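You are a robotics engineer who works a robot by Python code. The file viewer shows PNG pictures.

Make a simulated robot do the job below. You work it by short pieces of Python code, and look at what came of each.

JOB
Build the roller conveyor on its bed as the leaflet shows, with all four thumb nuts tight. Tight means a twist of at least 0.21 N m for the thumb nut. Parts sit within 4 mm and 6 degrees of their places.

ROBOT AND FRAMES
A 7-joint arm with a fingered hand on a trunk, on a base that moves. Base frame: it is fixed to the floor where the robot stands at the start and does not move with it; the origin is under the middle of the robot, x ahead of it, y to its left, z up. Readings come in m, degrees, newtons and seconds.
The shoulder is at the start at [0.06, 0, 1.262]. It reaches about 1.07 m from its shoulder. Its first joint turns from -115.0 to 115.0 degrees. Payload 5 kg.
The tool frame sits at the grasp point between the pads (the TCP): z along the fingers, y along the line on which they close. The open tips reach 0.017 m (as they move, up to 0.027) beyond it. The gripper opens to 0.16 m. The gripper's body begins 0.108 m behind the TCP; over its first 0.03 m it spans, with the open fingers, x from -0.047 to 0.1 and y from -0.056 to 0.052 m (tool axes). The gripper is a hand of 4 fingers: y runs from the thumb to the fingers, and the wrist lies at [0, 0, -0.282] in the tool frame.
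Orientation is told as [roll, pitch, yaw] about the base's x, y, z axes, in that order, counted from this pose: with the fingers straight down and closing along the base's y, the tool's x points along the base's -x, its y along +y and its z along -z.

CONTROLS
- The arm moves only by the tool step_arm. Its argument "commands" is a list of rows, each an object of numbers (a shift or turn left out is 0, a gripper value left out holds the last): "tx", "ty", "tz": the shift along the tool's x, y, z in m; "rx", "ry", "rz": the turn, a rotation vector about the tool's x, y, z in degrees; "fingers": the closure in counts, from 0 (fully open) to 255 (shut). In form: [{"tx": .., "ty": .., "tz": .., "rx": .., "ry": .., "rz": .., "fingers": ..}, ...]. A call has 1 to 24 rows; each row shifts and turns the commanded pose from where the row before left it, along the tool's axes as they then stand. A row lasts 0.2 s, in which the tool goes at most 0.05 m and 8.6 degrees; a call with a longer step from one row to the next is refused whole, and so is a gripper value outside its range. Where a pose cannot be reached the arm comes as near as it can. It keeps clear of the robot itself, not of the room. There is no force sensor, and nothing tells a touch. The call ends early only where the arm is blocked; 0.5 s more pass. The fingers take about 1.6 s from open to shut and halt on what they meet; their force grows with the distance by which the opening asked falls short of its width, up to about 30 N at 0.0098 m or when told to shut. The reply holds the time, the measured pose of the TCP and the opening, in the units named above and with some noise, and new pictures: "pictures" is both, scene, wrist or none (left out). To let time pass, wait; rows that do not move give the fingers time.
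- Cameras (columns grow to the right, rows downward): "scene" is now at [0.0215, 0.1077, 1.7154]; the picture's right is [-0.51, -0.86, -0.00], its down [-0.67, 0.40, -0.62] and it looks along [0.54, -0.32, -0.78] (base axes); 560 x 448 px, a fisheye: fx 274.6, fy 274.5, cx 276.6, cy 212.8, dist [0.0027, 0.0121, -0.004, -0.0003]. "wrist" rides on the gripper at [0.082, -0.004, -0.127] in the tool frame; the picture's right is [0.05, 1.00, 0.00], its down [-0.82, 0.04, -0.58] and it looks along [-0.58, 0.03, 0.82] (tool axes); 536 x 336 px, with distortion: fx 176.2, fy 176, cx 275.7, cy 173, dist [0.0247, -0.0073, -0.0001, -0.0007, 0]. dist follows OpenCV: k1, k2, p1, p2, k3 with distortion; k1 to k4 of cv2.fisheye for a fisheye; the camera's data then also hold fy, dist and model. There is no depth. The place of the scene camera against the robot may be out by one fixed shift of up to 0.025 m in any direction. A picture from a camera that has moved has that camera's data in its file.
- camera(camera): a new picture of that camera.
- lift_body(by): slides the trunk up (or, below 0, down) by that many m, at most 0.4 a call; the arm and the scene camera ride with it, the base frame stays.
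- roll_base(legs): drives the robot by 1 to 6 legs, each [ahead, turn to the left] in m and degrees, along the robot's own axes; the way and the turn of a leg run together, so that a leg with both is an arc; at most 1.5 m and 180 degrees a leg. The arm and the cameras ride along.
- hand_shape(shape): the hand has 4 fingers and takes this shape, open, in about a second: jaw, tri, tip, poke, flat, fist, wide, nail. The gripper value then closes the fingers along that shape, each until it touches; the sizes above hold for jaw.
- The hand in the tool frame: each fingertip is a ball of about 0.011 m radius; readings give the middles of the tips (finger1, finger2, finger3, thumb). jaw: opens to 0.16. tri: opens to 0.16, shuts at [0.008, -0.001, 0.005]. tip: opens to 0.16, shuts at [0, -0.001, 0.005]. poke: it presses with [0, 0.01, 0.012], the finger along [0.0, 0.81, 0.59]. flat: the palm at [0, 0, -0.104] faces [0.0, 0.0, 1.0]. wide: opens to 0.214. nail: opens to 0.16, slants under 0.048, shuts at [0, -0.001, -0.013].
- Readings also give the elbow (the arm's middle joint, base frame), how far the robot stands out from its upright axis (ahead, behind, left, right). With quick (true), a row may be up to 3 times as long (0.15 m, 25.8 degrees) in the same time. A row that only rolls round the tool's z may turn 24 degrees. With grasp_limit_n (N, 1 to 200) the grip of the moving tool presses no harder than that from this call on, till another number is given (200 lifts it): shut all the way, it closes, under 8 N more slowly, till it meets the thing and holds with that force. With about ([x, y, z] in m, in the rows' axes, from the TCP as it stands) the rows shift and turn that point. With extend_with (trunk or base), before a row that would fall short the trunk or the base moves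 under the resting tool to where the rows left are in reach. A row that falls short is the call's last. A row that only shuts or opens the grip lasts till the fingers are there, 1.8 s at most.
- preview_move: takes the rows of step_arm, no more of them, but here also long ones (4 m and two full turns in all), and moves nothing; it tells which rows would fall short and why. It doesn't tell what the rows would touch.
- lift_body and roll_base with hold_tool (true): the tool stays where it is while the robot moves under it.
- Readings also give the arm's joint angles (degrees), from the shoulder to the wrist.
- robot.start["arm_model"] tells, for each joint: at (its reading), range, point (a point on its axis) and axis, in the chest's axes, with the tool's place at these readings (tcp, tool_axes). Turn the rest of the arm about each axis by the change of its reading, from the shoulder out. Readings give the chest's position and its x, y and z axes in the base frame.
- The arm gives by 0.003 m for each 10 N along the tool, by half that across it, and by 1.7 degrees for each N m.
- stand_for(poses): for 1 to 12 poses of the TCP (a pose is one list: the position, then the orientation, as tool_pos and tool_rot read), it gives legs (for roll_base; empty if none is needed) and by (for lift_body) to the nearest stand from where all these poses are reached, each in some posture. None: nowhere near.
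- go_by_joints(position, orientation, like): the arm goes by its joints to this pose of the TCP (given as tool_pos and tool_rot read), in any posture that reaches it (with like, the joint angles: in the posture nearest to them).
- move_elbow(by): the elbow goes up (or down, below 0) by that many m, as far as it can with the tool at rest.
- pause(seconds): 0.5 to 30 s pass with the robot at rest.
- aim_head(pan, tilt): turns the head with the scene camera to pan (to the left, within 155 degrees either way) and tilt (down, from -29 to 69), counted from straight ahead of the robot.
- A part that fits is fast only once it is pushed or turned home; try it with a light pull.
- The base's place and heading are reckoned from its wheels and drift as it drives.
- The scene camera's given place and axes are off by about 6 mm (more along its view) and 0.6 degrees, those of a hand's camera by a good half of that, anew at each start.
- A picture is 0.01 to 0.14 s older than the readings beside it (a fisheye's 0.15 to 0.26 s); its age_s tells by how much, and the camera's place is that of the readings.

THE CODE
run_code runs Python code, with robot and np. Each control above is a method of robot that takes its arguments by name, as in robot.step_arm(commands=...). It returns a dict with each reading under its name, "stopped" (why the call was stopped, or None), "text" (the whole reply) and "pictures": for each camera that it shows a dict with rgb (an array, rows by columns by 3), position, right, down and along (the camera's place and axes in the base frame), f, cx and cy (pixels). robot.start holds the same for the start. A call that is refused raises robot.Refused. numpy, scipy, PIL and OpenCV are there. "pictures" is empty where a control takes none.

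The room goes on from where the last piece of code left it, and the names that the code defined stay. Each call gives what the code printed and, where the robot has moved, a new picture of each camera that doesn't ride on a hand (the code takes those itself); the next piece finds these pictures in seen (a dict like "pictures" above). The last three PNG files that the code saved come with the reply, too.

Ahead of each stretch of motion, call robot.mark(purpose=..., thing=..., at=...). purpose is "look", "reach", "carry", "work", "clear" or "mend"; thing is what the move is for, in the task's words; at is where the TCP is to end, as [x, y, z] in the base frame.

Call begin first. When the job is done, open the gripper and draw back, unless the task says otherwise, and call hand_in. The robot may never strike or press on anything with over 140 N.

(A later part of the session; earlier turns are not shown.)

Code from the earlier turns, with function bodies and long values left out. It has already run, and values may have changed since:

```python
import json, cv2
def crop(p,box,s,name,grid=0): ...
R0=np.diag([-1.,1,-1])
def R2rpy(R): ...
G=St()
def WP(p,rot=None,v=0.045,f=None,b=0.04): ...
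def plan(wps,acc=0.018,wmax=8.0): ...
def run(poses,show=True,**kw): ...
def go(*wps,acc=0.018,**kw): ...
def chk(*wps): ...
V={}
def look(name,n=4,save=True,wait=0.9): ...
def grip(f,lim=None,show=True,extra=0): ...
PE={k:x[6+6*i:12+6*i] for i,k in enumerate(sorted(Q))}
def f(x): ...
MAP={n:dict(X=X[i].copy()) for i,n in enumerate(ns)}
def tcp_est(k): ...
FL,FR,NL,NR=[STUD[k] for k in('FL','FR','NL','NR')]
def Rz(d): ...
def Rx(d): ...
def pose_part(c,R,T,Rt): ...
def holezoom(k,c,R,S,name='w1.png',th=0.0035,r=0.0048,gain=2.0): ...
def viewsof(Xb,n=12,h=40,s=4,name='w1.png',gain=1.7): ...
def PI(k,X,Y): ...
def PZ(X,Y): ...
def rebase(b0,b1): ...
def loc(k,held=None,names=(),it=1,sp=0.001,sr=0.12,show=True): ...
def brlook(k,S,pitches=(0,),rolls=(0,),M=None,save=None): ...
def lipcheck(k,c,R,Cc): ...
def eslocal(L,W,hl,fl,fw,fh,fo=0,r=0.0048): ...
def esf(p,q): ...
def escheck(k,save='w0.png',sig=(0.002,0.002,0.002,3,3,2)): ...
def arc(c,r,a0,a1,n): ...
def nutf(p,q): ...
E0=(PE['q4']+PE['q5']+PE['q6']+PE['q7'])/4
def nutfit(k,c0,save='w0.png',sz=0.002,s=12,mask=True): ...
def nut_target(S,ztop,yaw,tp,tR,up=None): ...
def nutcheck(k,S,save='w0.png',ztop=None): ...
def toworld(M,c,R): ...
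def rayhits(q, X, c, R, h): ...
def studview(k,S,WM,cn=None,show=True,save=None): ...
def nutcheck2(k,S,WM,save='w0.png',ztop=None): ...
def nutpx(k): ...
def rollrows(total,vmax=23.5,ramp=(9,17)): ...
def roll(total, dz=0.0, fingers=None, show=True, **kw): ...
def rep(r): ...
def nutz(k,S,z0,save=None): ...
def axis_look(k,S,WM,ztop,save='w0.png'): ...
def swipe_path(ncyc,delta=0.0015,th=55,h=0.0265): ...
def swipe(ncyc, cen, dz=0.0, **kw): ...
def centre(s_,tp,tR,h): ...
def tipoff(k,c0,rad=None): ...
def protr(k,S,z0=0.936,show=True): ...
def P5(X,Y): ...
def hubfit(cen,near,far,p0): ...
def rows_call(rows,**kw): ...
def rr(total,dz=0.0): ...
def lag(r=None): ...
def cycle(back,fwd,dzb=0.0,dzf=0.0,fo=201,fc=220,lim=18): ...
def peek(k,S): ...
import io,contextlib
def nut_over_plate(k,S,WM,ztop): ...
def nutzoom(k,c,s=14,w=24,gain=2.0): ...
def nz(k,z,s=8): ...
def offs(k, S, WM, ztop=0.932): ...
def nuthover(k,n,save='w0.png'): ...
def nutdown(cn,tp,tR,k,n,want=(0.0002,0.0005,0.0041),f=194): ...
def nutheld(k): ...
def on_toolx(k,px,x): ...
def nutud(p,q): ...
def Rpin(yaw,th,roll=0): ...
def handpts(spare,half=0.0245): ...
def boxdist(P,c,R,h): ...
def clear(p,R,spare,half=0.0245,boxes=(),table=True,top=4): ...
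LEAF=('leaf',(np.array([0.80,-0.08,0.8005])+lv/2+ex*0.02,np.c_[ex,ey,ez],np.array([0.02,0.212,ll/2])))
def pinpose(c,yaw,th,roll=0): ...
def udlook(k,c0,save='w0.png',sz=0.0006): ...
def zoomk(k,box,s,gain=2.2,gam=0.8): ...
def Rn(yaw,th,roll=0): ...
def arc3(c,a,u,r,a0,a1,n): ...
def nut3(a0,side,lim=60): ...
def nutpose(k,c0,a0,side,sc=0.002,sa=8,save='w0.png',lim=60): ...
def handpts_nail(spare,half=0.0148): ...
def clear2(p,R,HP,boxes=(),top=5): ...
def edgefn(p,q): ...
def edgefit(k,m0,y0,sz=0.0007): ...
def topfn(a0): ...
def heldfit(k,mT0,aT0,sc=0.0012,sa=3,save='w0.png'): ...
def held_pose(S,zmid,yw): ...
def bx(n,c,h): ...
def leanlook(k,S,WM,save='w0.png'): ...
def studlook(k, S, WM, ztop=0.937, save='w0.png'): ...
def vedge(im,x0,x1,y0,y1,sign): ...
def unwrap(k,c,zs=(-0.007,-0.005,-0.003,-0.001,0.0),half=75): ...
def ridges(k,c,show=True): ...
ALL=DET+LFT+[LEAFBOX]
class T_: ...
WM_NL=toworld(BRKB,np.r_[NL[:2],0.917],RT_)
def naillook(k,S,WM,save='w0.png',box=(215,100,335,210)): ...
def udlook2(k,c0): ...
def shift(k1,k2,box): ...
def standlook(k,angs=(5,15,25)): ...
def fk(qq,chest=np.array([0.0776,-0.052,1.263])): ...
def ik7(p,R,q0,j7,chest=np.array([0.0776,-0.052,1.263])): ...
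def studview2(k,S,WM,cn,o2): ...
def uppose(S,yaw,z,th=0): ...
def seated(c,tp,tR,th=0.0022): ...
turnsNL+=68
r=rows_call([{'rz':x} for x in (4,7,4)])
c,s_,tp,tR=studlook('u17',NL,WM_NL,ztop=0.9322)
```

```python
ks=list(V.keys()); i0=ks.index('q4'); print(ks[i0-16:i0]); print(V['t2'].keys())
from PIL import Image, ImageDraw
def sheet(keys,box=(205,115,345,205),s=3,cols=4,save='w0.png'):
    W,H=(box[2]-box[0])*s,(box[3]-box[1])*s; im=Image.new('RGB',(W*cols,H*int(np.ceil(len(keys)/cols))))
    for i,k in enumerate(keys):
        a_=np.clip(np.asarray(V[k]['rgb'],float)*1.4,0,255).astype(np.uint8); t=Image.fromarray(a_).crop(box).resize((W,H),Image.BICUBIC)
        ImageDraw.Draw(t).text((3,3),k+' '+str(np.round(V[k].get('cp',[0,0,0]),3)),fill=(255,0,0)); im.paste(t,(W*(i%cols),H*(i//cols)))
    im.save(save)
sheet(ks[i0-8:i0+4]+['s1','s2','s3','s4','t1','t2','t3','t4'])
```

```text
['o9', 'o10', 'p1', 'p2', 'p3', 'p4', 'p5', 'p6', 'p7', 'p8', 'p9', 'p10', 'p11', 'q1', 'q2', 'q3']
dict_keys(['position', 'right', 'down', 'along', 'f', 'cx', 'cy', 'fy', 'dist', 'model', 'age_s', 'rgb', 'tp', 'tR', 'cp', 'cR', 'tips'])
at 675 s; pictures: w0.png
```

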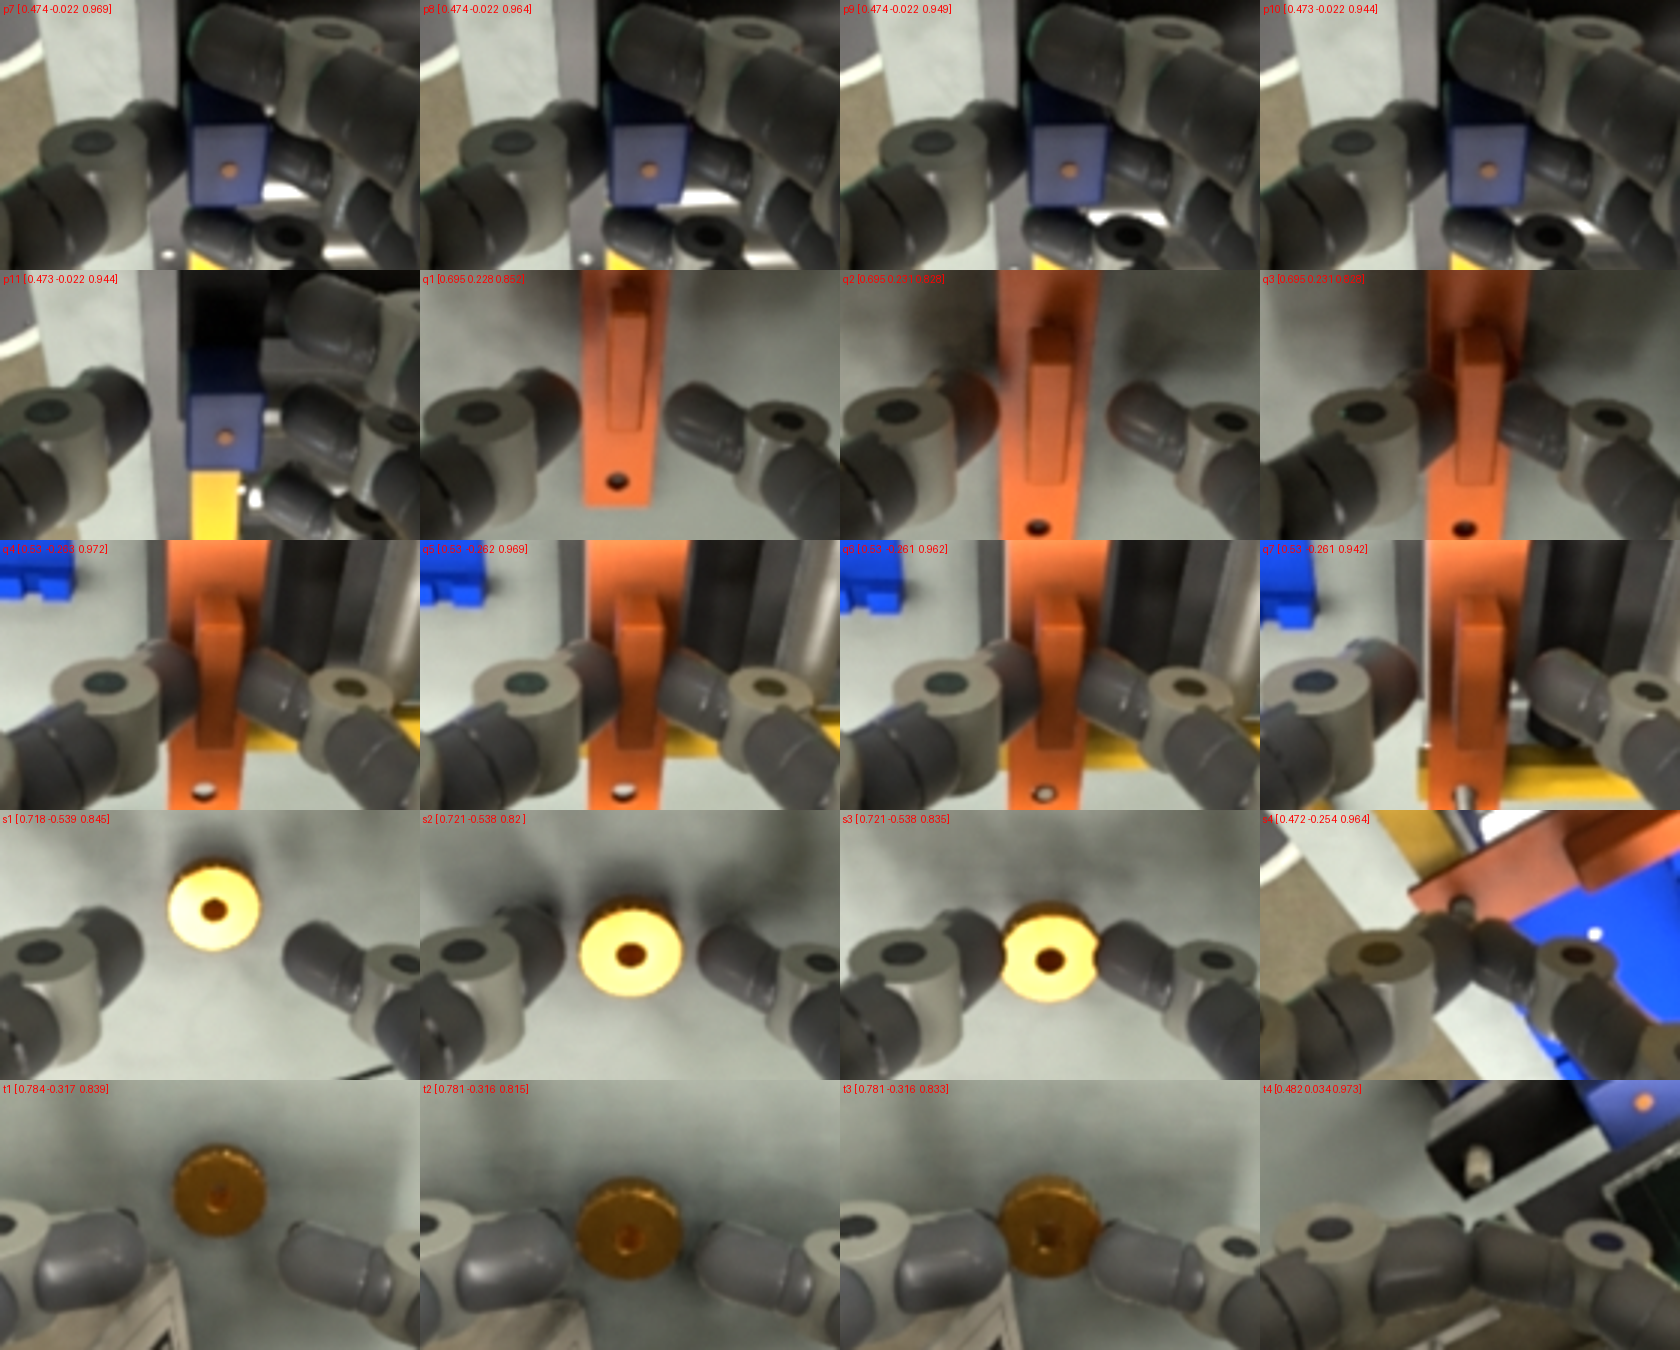

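```python
for k in ['r1','r2','r3','r4','r5','r6','s2','s3','t2','t3']:
    tp_,tR_=tcp_est(k)
    g=np.array([0,0,0.005 if k[0]!='t' else -0.001])
    with contextlib.redirect_stdout(io.StringIO()):
        c_=nutfit(k,tp_+tR_@g,save=None,sz=0.003,mask=False)
    print(k,np.round(tp_,4),np.round(R2rpy(tR_),1),'top in tool',np.round(tR_.T@(c_-tp_)*1e3,1),'tips',np.round(np.array(V[k]['tips'])[[1,3]]*1e3,1).tolist())
sheet(['r2','r3','r4','r5','s2','s3','t2','t3'],box=(225,125,325,195),s=6,cols=3)
```

```text
r1 [ 0.7067 -0.3599  0.8442] [ 2.9  0.2 -2.4] top in tool [ 2.9 -0.5  5.5] tips [[0.2, 32.2, 5.3], [0.3, -34.4, 4.3]]
r2 [ 0.7092 -0.3601  0.8184] [ 2.5  0.1 -2.6] top in tool [0.2 1.2 5.2] tips [[0.0, 28.7, 6.6], [-0.2, -30.5, 4.2]]
r3 [ 0.7099 -0.3586  0.8177] [ 2.6 -0.  -2.5] top in tool [0.3 0.9 4.3] tips [[-0.6, 22.4, 6.6], [0.2, -24.2, 2.5]]
r4 [ 0.709  -0.3593  0.8344] [ 2.9  0.1 -2.5] top in tool [-0.5  0.8  6.3] tips [[-0.6, 22.4, 6.6], [0.2, -24.2, 2.5]]
r5 [ 0.5867 -0.2617  0.9667] [ 3.3  0.  49.8] top in tool [-0.5  0.9  6.1] tips [[-0.6, 22.4, 6.6], [0.2, -24.2, 2.5]]
r6 [ 0.5905 -0.2637  0.9588] [ 2.8 -0.2 49.9] top in tool [-0.4  0.9  6. ] tips [[-0.6, 22.4, 6.6], [0.2, -24.2, 2.5]]
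s2 [ 0.7168 -0.5398  0.8193] [   3.    -0.1 -117.2] top in tool [-1.7  0.4  7.9] tips [[0.5, 29.2, 5.8], [-0.1, -31.4, 5.1]]
s3 [ 0.7173 -0.5421  0.8347] [   3.1   -0.1 -117.4] top in tool [-3.   0.1  6.8] tips [[0.4, 22.7, 5.6], [0.3, -25.9, 2.4]]
t2 [ 0.7808 -0.319   0.8124] [-0.   0.4 79.8] top in tool [-0.9 -0.1 -0.5] tips [[-0.1, 27.5, -12.2], [0.3, -29.2, -13.6]]
t3 [ 0.7789 -0.3196  0.831 ] [-0.   0.3 79.7] top in tool [-0.6 -0.1 -0. ] tips [[-0.3, 20.4, -11.7], [-0.1, -25.5, -13.9]]
at 675 s; pictures: w0.png
```

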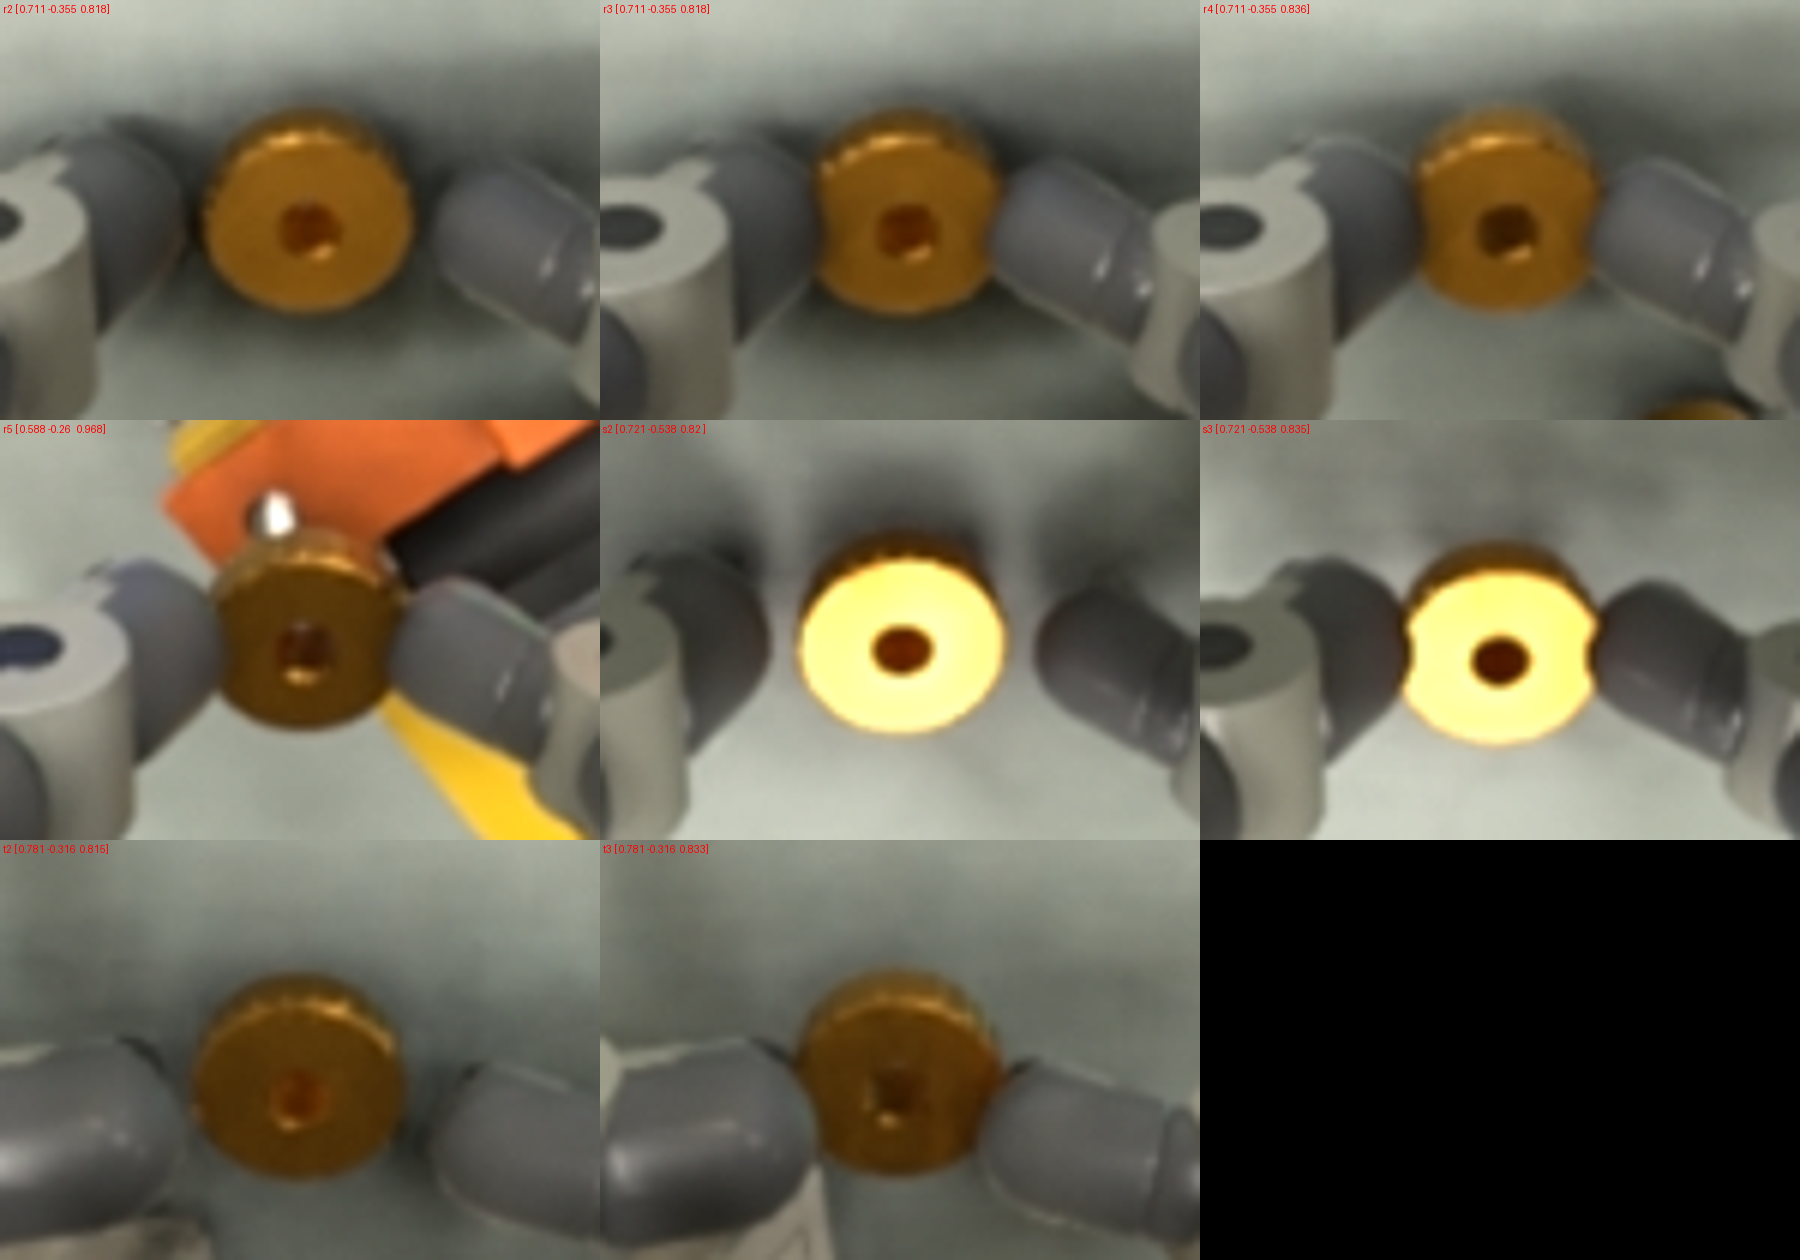

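```python
print(LEAF); print(MAP['nD']); print([ (n) for n,b in ALL])
r=robot.camera(camera='scene'); sc=r['pictures']['scene']
Image.fromarray(sc['rgb']).crop((90,120,290,300)).resize((1400,1260),Image.BICUBIC).save('w0.png')
```

```text
[(array([ 0.8205, -0.155 ,  0.8303]), 'a2'), (array([ 0.8125, -0.1578,  0.8165]), 'a2'), (array([ 0.9454, -0.1534,  1.0446]), 'a2'), (array([ 0.8083, -0.2487,  0.8168]), 'a2'), (array([ 0.8296, -0.0905,  0.8413]), 'a2'), (array([ 0.9177, -0.2579,  1.0063]), 'a2'), (array([ 0.9375, -0.1905,  1.0359]), 'a2'), (array([ 0.8126, -0.1415,  0.8155]), 'a2'), (array([ 0.8403, -0.251 ,  0.872 ]), 'a2'), (array([ 0.8173, -0.2162,  0.829 ]), 'a2'), (array([ 0.8489, -0.1924,  0.8817]), 'a2'), (array([ 0.9251, -0.2181,  1.0168]), 'a2'), (array([ 0.821 , -0.0757,  0.8255]), 'a2'), (array([ 0.8168, -0.2323,  0.829 ]), 'a2'), (array([ 0.8073, -0.2647,  0.8162]), 'a2'), (array([ 0.8481, -0.1721,  0.8793]), 'a2'), (array([ 0.8935, -0.1645,  0.9544]), 'a2'), (array([ 0.8349, -0.217 ,  0.8595]), 'a2'), (array([ 0.912 , -0.2447,  0.9959]), 'a2'), (array([ 0.836 , -0.1868,  0.8593]), 'a2'), (array([ 0.8184, -0.1861,  0.8288]), 'a2'), (array([ 0.8339, -0.2341,  0.8585]), 'a2'), (array([ 0.9122, -0.1594,  0.9899]), 'a2'), (array([ 0.8332, -0.0744,  0.8466]), 'a2'), (array([ 0.9247, -0.1111,  1.0063]), 'a2'), (array([ 0.9203, -0.1375,  1.0021]), 'a2'), (array([ 0.9078, -0.1924,  0.9837]), 'a2'), (array([ 0.8502, -0.2115,  0.8858]), 'a2'), (array([ 0.8755, -0.2043,  0.929 ]), 'a2'), (array([ 0.8635, -0.1898,  0.9073]), 'a2'), (array([ 0.8884, -0.1887,  0.9498]), 'a2'), (array([ 0.9289, -0.2632,  1.0262]), 'a2'), (array([ 0.8644, -0.1656,  0.9073]), 'a2'), (array([ 0.8373, -0.1676,  0.8599]), 'a2'), (array([ 0.933 , -0.157 ,  1.0246]), 'a2'), (array([ 0.9469, -0.1244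,  1.0474]), 'a2'), (array([ 0.8811, -0.2226,  0.9405]), 'a2'), (array([ 0.9004, -0.1547,  0.967 ]), 'a2'), (array([ 0.9174, -0.2089,  1.0019]), 'a2'), (array([ 0.9123, -0.2238,  0.9941]), 'a2'), (array([ 0.8311, -0.2534,  0.8563]), 'a2'), (array([ 0.8708, -0.2222,  0.922 ]), 'a2'), (array([ 0.8166, -0.2527,  0.8315]), 'a2'), (array([ 0.9207, -0.1666,  1.0027]), 'a2'), (array([ 0.8968, -0.1851,  0.9656]), 'a2'), (array([ 0.8441, -0.0199,  0.8613]), 'a3'), (array([ 0.8349, -0.0739,  0.8496]), 'a3'), (array([ 0.8343, -0.0105,  0.8438]), 'a3'), (array([ 0.8433, -0.0369,  0.8617]), 'a3'), (array([0.8416, 0.0444, 0.8518]), 'a3'), (array([0.8835, 0.0022, 0.929 ]), 'a3'), (array([ 0.8527, -0.0333,  0.8773]), 'a3'), (array([ 0.8894, -0.008 ,  0.9405]), 'a3'), (array([ 0.8378, -0.051 ,  0.8529]), 'a3'), (array([0.8415, 0.0974, 0.8477]), 'a3'), (array([0.8313, 0.109 , 0.8291]), 'a3'), (array([0.8699, 0.0066, 0.9067]), 'a3'), (array([0.8293, 0.0378, 0.8304]), 'a3'), (array([ 0.8772, -0.0188,  0.9206]), 'a3'), (array([0.9002, 0.0385, 0.9507]), 'a3'), (array([0.8737, 0.0298, 0.9107]), 'a3'), (array([0.8349, 0.0539, 0.8392]), 'a3'), (array([ 0.8358, -0.0319,  0.8471]), 'a3'), (array([0.8203, 0.0521, 0.8153]), 'a3'), (array([0.8854, 0.0367, 0.9286]), 'a3'), (array([0.8515, 0.0244, 0.8718]), 'a3'), (array([0.8375, 0.0813, 0.8416]), 'a3'), (array([ 0.8588, -0.0474,  0.8888]), 'a3')]
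{'X': array([0.9449, 0.2059, 0.8111]), 'kind': 'gold', 'r': 0.015, 'on': True}
['plateR', 'fin', 'nutFR', 'barN', 'barF', 'rollers', 'tray', 'blockN', 'blockF', 'plN', 'plF', 'studFL', 'nutNR', 'rail', 'leaf']
at 675 s; pictures: w0.png
```

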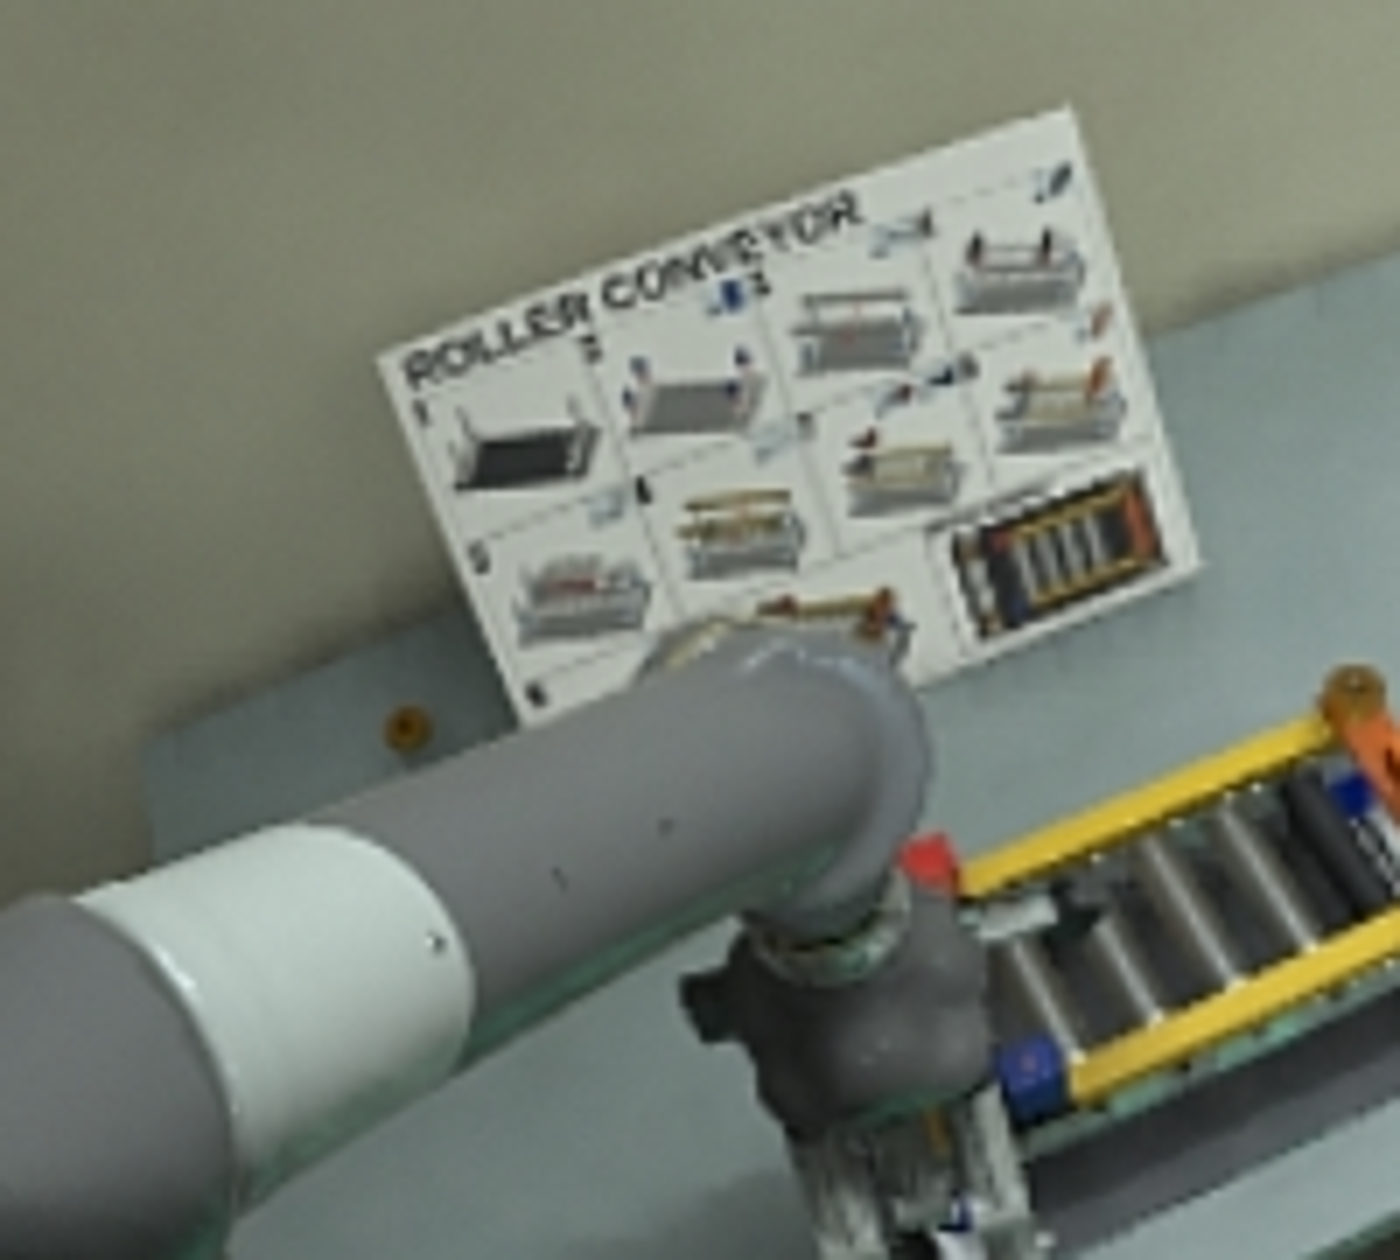

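```python
def srays(q,px):
    K=np.array([[q['f'],0,q['cx']],[0,q.get('fy',q['f']),q['cy']],[0,0,1]])
    u=cv2.fisheye.undistortPoints(np.array(px,float).reshape(-1,1,2),K,np.array(q['dist'][:4],float)).reshape(-1,2)
    d=u[:,:1]*np.array(q['right'])+u[:,1:]*np.array(q['down'])+np.array(q['along']); return d/np.linalg.norm(d,axis=1)[:,None]
def cp_(x,y): return (90+x/7-0.5,120+y/7-0.5)
o=np.array(sc['position'])
def onz(px,z): d=srays(sc,[px])[0]; return o+d*(z-o[2])/d[2]
nd=onz(cp_(408,728),0.811); fr=onz(cp_(1353,695),0.929); print('nut',nd,'FR',fr,FR)
shf=MAP['nD']['X']-nd; print('shift',shf, FR-fr)
Lp=np.array([p for p,_ in LEAF]); cL=Lp.mean(0); nL=np.linalg.svd(Lp-cL)[2][2]; print(nL)
for nm,px in [('TL',cp_(377,357)),('TR',cp_(1068,103)),('BR',cp_(1205,565)),('L',cp_(522,722))]:
    d=srays(sc,[px])[0]; oo=o+shf*[1,1,0]; print(nm,oo+d*((cL-oo)@nL)/(d@nL))
for px in [cp_(145,742),cp_(455,612),cp_(1150,345),cp_(1400,255),cp_(155,860)]: print('table',onz(px,0.8005)+shf*[1,1,0])
print([b for n,b in ALL if n=='leaf'])
```

```text
nut [0.9597 0.1976 0.811 ] FR [ 0.602  -0.2747  0.929 ] [ 0.5896 -0.2633  0.9362]
shift [-0.0149  0.0082  0.0001] [-0.0124  0.0114  0.0072]
[-0.865   0.0366  0.5004]
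TL [0.9691 0.1242 1.0668]
TR [ 0.9521 -0.2963  1.0681]
BR [ 0.8009 -0.2929  0.8066]
L [0.8553 0.1305 0.8696]
table [1.0471 0.3888 0.8005]
table [1.034  0.1527 0.8005]
table [ 1.0077 -0.363   0.8005]
table [ 1.     -0.5691  0.8005]
table [0.9451 0.3978 0.8005]
[(array([ 0.8971, -0.08  ,  0.9227]), array([[ 0.8561,  0.    ,  0.5169],
       [ 0.    ,  1.    ,  0.    ],
       [-0.5169,  0.    ,  0.8561]]), array([0.02  , 0.212 , 0.1548]))]
at 675 s; pictures: none, as the robot has not moved
```

```python
def Rt(yaw): return Rz(yaw)@Rx(3.0)@R0
print(np.round(R2rpy(Rt(-15)),1), np.round(R2rpy(G.R),1))
ALL.append(('nutNL',(np.array([0.4797,0.0319,0.927]),np.eye(3),np.array([0.015,0.015,0.010]))))
wpsA=[WP(G.p+[0,0,0.035],None,v=0.02,b=0.02),WP([0.53,0.10,1.01],Rz(-215)@R0,v=0.045,b=0.05),WP([0.65,0.21,1.0],Rz(-110)@R0,v=0.045,b=0.05,f=190),WP([0.75,0.265,0.925],Rt(-15),v=0.045,f=188)]
ps=plan(wpsA,wmax=8.3); chk(*wpsA)
for p,R,f in ps[2::4]: print(np.round(p,3),np.round(R2rpy(R)[2]),clear2(p,R,handpts(0,0.031),ALL,top=2))
for p in [(0.88,0.265,0.925),(0.925,0.235,0.875),(0.945,0.21,0.845),(0.945,0.206,0.818)]: print(p,clear2(np.array(p),Rt(-15),handpts(0,0.032),ALL[-2:],top=4))
```

```text
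[  3.   0. -15.] [ 0.1 -0.2 75.9]
38 rows: every row is in reach
fingertips at the last pose, as now bent (base frame): [[0.747, 0.362, 0.923], [0.756, 0.281, 0.918], [0.805, 0.345, 0.922], [0.744, 0.237, 0.918]]
[0.484 0.039 0.974] 81.0 [('nutNL-ftip', 21.3), ('nutNL-thtip', 28.3)]
[0.507 0.07  0.993] 114.0 [('nutNL-ftip', 40.3), ('nutNL-f', 56.5)]
[0.535 0.102 1.005] 147.0 [('nutNL-ftip', 62.7), ('blockN-sptip', 62.8)]
[0.571 0.137 1.007] -179.0 [('blockF-sptip', 69.4), ('studFL-sptip', 73.7)]
[0.608 0.172 1.003] -146.0 [('studFL-sptip', 84.8), ('studFL-sp', 94.2)]
[0.646 0.204 0.995] -113.0 [('leaf-sptip', 130.5), ('leaf-sp', 145.3)]
[0.681 0.227 0.976] -80.0 [('leaf-sptip', 115.4), ('leaf-sp', 124.6)]
[0.716 0.247 0.95 ] -47.0 [('table-ftip', 133.8), ('table-thtip', 134.1)]
[0.748 0.264 0.927] -17.0 [('table-thtip', 110.0), ('table-ftip', 110.6)]
(0.88, 0.265, 0.925) [('leaf-th2', 59.3), ('leaf-th', 62.8), ('leaf-body', 66.2), ('leaf-thtip', 90.3)]
(0.925, 0.235, 0.875) [('leaf-th2', 22.2), ('leaf-th', 25.7), ('leaf-body', 29.8), ('leaf-wrist', 36.7)]
(0.945, 0.21, 0.845) [('leaf-th2', 4.8), ('leaf-wrist', 6.4), ('leaf-th', 10.0), ('leaf-body', 17.0)]
(0.945, 0.206, 0.818) [('leaf-wrist', 0.8), ('table-thtip', 1.3), ('table-ftip', 2.1), ('leaf-th2', 6.5)]
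at 675 s; pictures: scene
```

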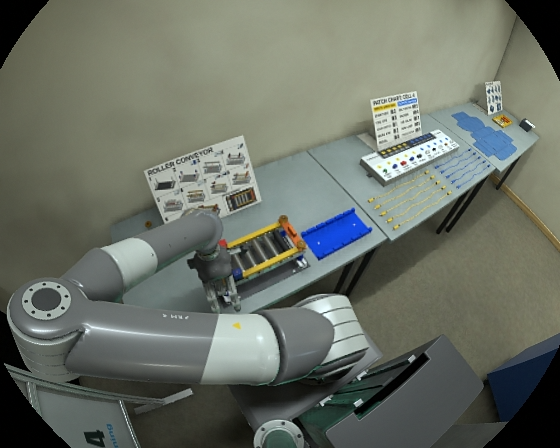

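```python
robot.mark(purpose='clear',thing='thumb nut',at=[0.48,0.035,0.975])
grip(196,18,show=False)
ps=plan(wpsA,wmax=8.3)
robot.mark(purpose='reach',thing='thumb nut',at=[0.945,0.206,0.818])
r=run(ps)
look('v0',4,save=False,wait=0.1); PE['v0']=E0.copy()
crop(V['v0'],(0,0,536,336),3,'w0.png')
print(r['text'])
```

```text
t 684.6 pos [0.7508, 0.2601, 0.9232] rot [2.7, -0.2, -15.1] open 0.0418 stop None
  q [-31.1, 59.6, -7.8, 70.7, -3.8, 56.9, -70.5] base [0.0779, -0.0524, -0.1] chest [0.0769, -0.0523, 1.2628]
  tips [[0.0292, 0.1233, -0.0128], [0.0004, 0.0314, 0.0073], [-0.0303, 0.1239, -0.0151], [0.0001, -0.0343, 0.0032]]
  rows 36 meas-cmd mm [ 0.8 -4.9 -1.8] deg [-0.34 -0.12 -0.1 ]
clock: 684.6
tool_pos: [0.7508, 0.2601, 0.9232]
tool_rot: [2.7, -0.2, -15.1]
opening: 0.0418
shape: tip
fingertips: [[0.0292, 0.1233, -0.0128], [0.0004, 0.0314, 0.0073], [-0.0303, 0.1239, -0.0151], [0.0001, -0.0343, 0.0032]]
joint angles: [-31.1, 59.6, -7.8, 70.7, -3.8, 56.9, -70.5]
elbow: [0.4447, 0.1237, 1.4229]
joints allow a turn about the tool's z of: [290.0, -120.0]
trunk travel left (down, up): [-0.872, 0.118]
robot x, y, heading: [0.0779, -0.0524, -0.1]
stands out: [0.746, 0.302, 0.459, 0.345]
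chest position: [0.0769, -0.0523, 1.2628]
chest axes: [[1.0, -0.0051, -0.0001], [0.0051, 1.0, -0.0003], [0.0001, 0.0003, 1.0]]
head pan, tilt: [-30.9, 51.4]
at 685 s; pictures: scene, w0.png
```

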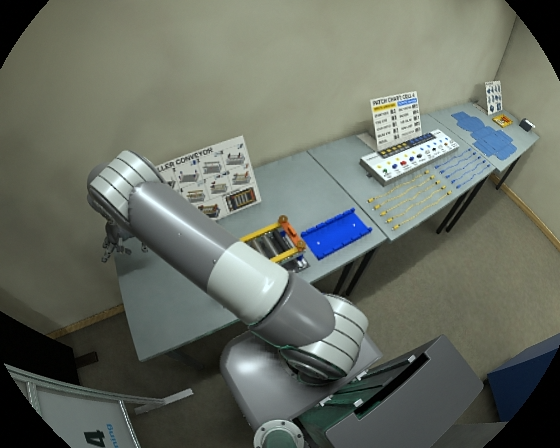

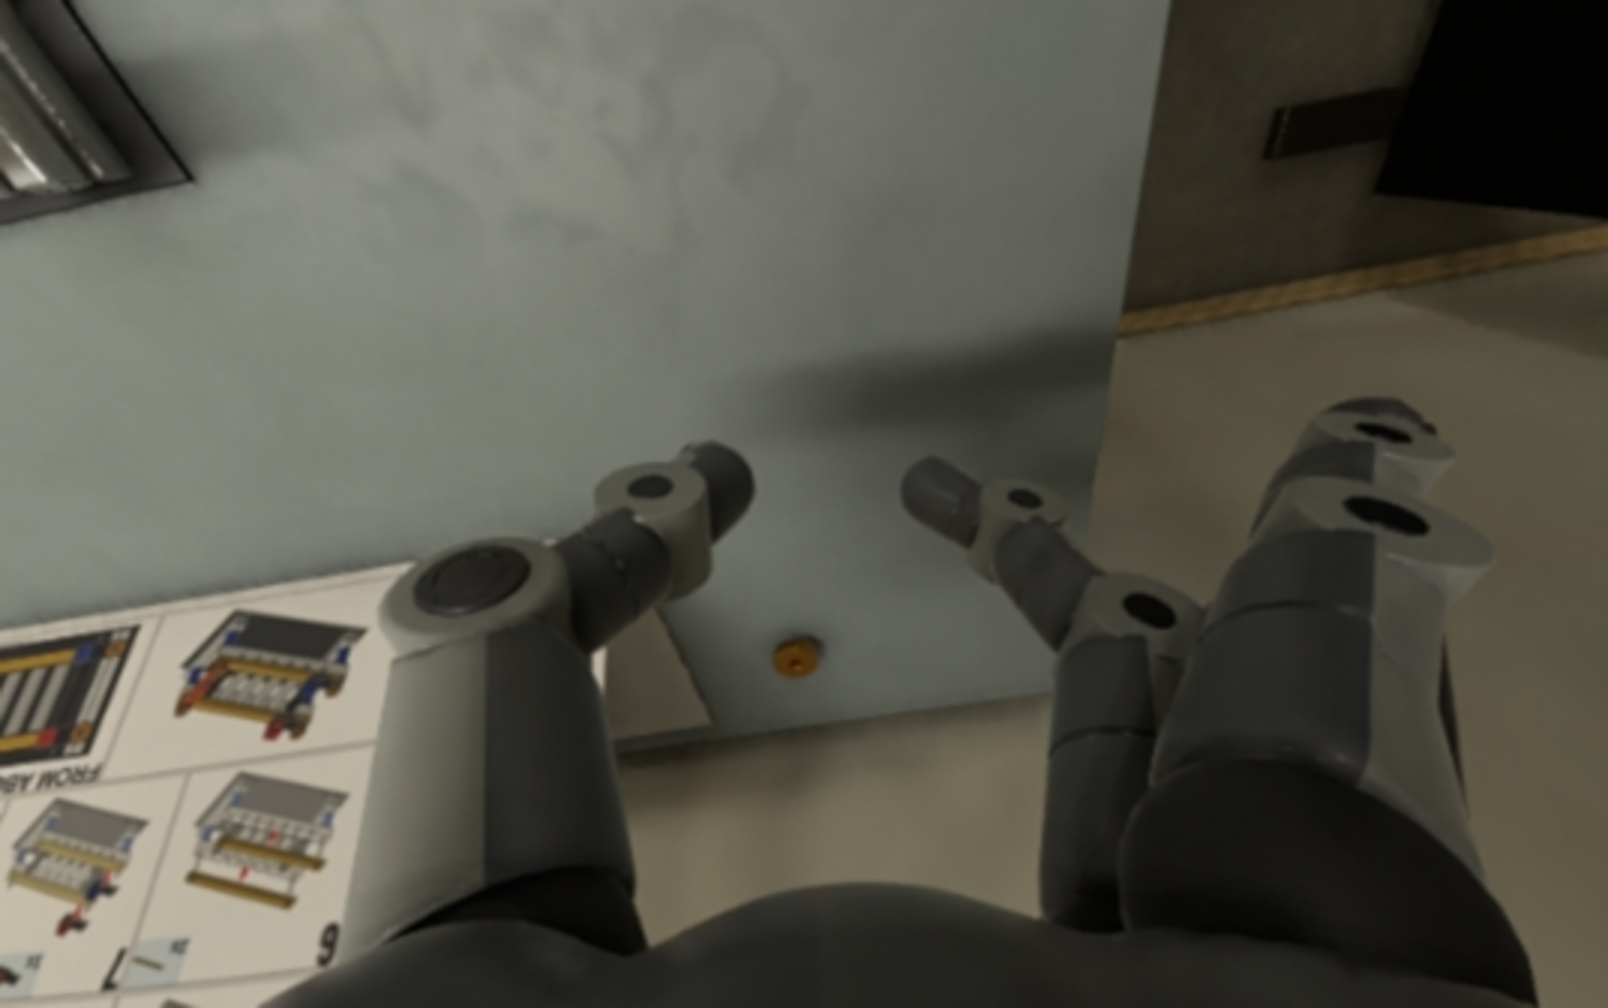

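```python
cn0=nutfit('v0',np.array([0.945,0.206,0.8142]),save=None,sz=0.0005,s=10); print(cn0)
b0=list(G.last['robot x, y, heading']) if 'robot x, y, heading' in G.last else None
print([k for k in G.last.keys()])
```

```text
p [0.9432, 0.2051, 0.8141, 0.015, 0.008, 0.0041] sd [0.0007, 0.0003, 0.0005, 0.0, 0.0006, 0.0002] med 0.09
[0.9432 0.2051 0.8141]
['stopped', 'text', 'clock', 'tool_pos', 'tool_rot', 'opening', 'shape', 'fingertips', 'joint angles', 'elbow', "joints allow a turn about the tool's z of", 'trunk travel left (down, up)', 'robot x, y, heading', 'stands out', 'chest position', 'chest axes', 'head pan, tilt', 'pictures']
at 685 s; pictures: none, as the robot has not moved
```

```python
r=robot.roll_base(legs=[[0.125,0]]); print(r['text'])
b1=list(r['robot x, y, heading']); rebase(b0,b1); G.last=r
print(b0,b1,G.p,np.array(r['tool_pos'])-G.p)
look('v1',4,save=False,wait=0.2); PE['v1']=E0.copy()
cn1=nutfit('v1',cn0,save='w1.png',sz=0.0005,s=10); print(cn1,cn1-cn0)
crop(V['v1'],(0,0,536,336),3,'w0.png')
```

```text
clock: 685.9
tool_pos: [0.8737, 0.2623, 0.9229]
tool_rot: [2.7, -0.3, -15.3]
opening: 0.0418
shape: tip
fingertips: [[0.0292, 0.1233, -0.0128], [0.0004, 0.0314, 0.0073], [-0.0303, 0.1239, -0.0151], [0.0001, -0.0343, 0.0032]]
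joint angles: [-31.2, 59.6, -7.8, 70.8, -3.7, 56.8, -70.3]
elbow: [0.5693, 0.1246, 1.4235]
trunk travel left (down, up): [-0.872, 0.118]
robot x, y, heading: [0.2012, -0.0536, -0.0]
stands out: [0.745, 0.302, 0.46, 0.345]
chest position: [0.1999, -0.0533, 1.2625]
chest axes: [[1.0, -0.0039, 0.0013], [0.0039, 1.0, -0.0001], [-0.0013, 0.0001, 1.0]]
head pan, tilt: [-30.9, 51.4]
[0.0779, -0.0524, -0.1] [0.2012, -0.0536, -0.0] [0.8727 0.265  0.925 ] [ 0.001  -0.0027 -0.0021]
p [0.9448, 0.2063, 0.8141, 0.015, 0.0087, 0.0043] sd [0.0005, 0.0005, 0.0005, 0.0, 0.0009, 0.0003] med 0.11
[0.9448 0.2063 0.8141] [0.0016 0.0012 0.    ]
at 686 s; pictures: scene, w1.png, w0.png
```

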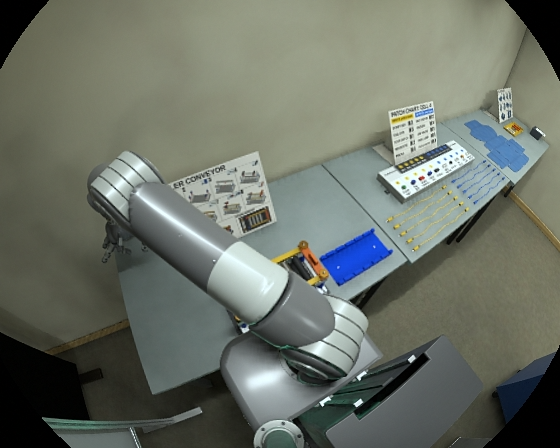

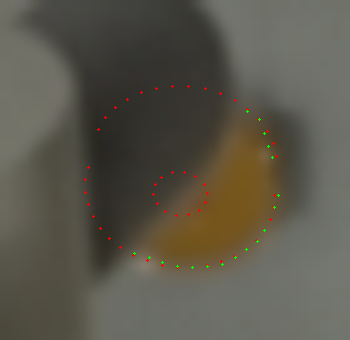

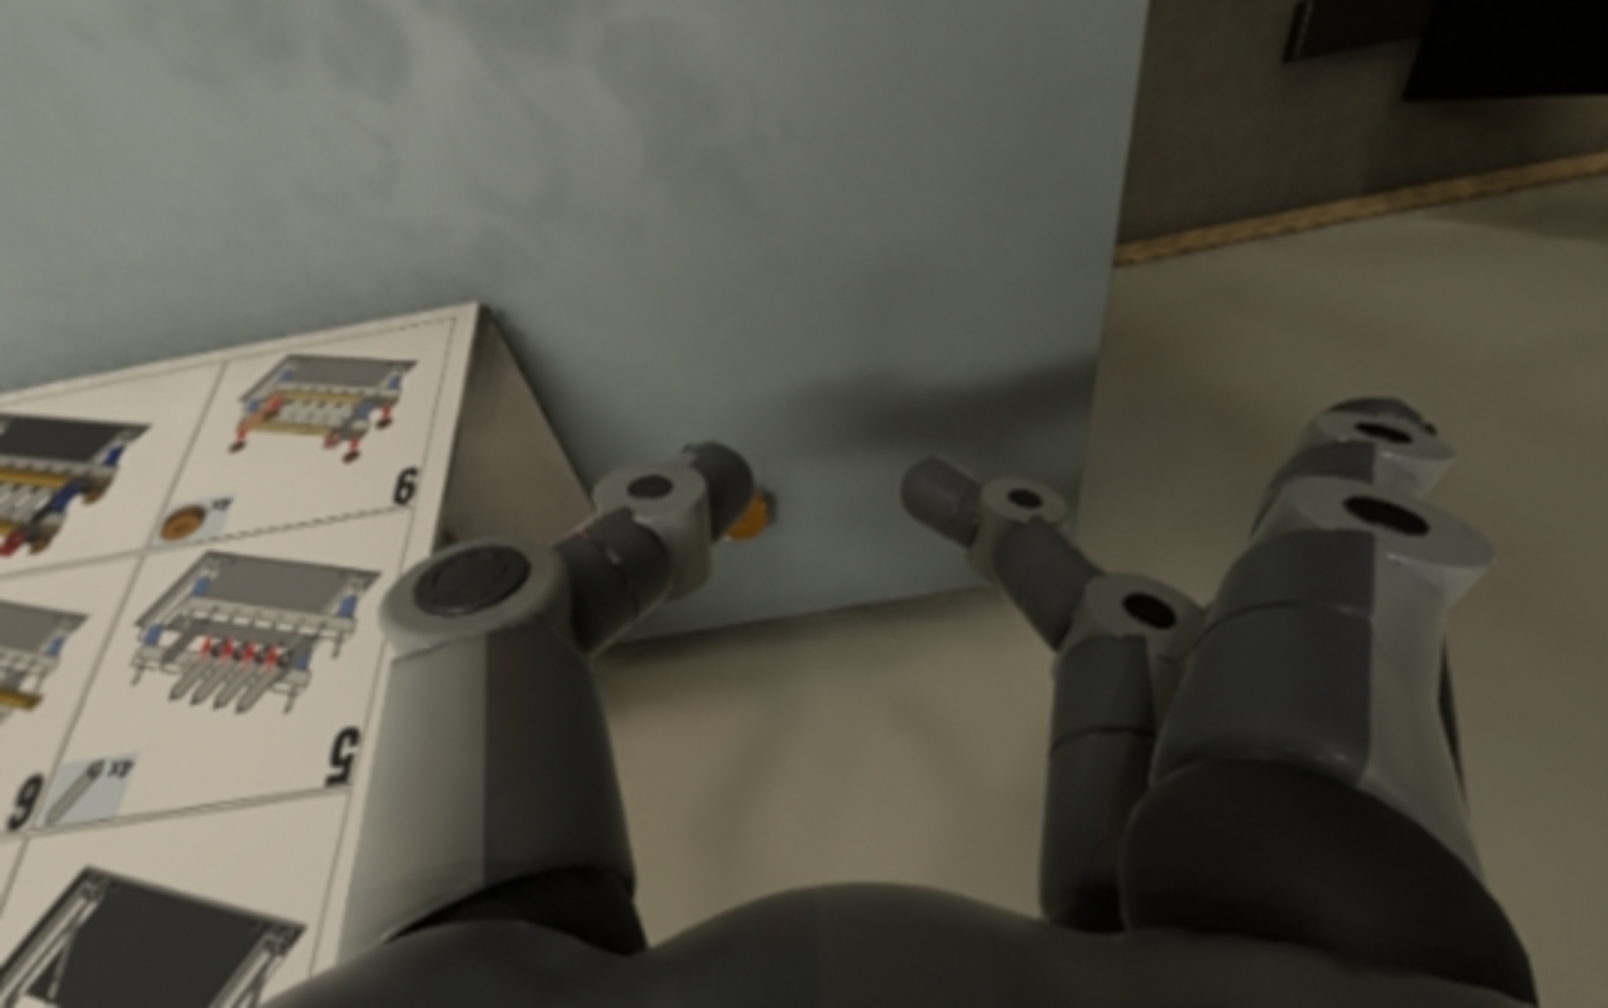

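```python
tp,tR=tcp_est('v1'); oc=G.p-tp; print(oc, np.round(R2rpy(tR),2))
Rg=Rt(-15)
ph=cn1-Rg@np.array([0.0,0.0005,0.0041])+[0,0.001,0.024]
wps=[WP(np.array([0.925,0.235,0.872])+oc,Rg,v=0.035,b=0.03),WP(ph+oc,Rg,v=0.02)]
chk(*wps); go(*wps)
look('v2',4,save=False,wait=0.4); PE['v2']=E0.copy(); tp,tR=tcp_est('v2')
cn=nutfit('v2',cn1,save='w0.png',sz=0.0015,s=10)
print('nut',cn,'in tool',np.round(tR.T@(cn-tp),4),'true tcp',tp,'true-cmd',np.round((tp-G.p)*1e3,1),np.round(R2rpy(tR),2))
crop(V['v2'],(0,0,536,336),3,'w1.png')
```

```text
[-0.0006  0.0005  0.003 ] [  2.7   -0.37 -14.96]
6 rows: every row is in reach
fingertips at the last pose, as now bent (base frame): [[0.949, 0.328, 0.862], [0.954, 0.233, 0.837], [1.007, 0.314, 0.864], [0.937, 0.17, 0.837]]
t 687.7 pos [0.9459, 0.2013, 0.8418] rot [2.6, -0.1, -15.4] open 0.0418 stop None
  q [-23.0, 74.6, -6.9, 52.5, -5.3, 60.7, -76.8] base [0.2012, -0.0536, -0.0] chest [0.2034, -0.0537, 1.2626]
  tips [[0.0292, 0.1233, -0.0128], [0.0004, 0.0314, 0.0073], [-0.0303, 0.1239, -0.0151], [0.0001, -0.0343, 0.0032]]
  rows 6 meas-cmd mm [ 1.9 -5.9 -3.4] deg [-0.41  0.01 -0.4 ]
p [0.9454, 0.2041, 0.8131, 0.015, 0.0086, 0.0042] sd [0.0006, 0.0001, 0.001, 0.0, 0.0007, 0.0002] med 0.08
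nut [0.9454 0.2041 0.8131] in tool [0.0012 0.0005 0.0278] true tcp [0.946  0.2022 0.8408] true-cmd [ 2.  -5.  -4.4] [  2.66  -0.32 -15.13]
at 688 s; pictures: scene, w0.png, w1.png
```

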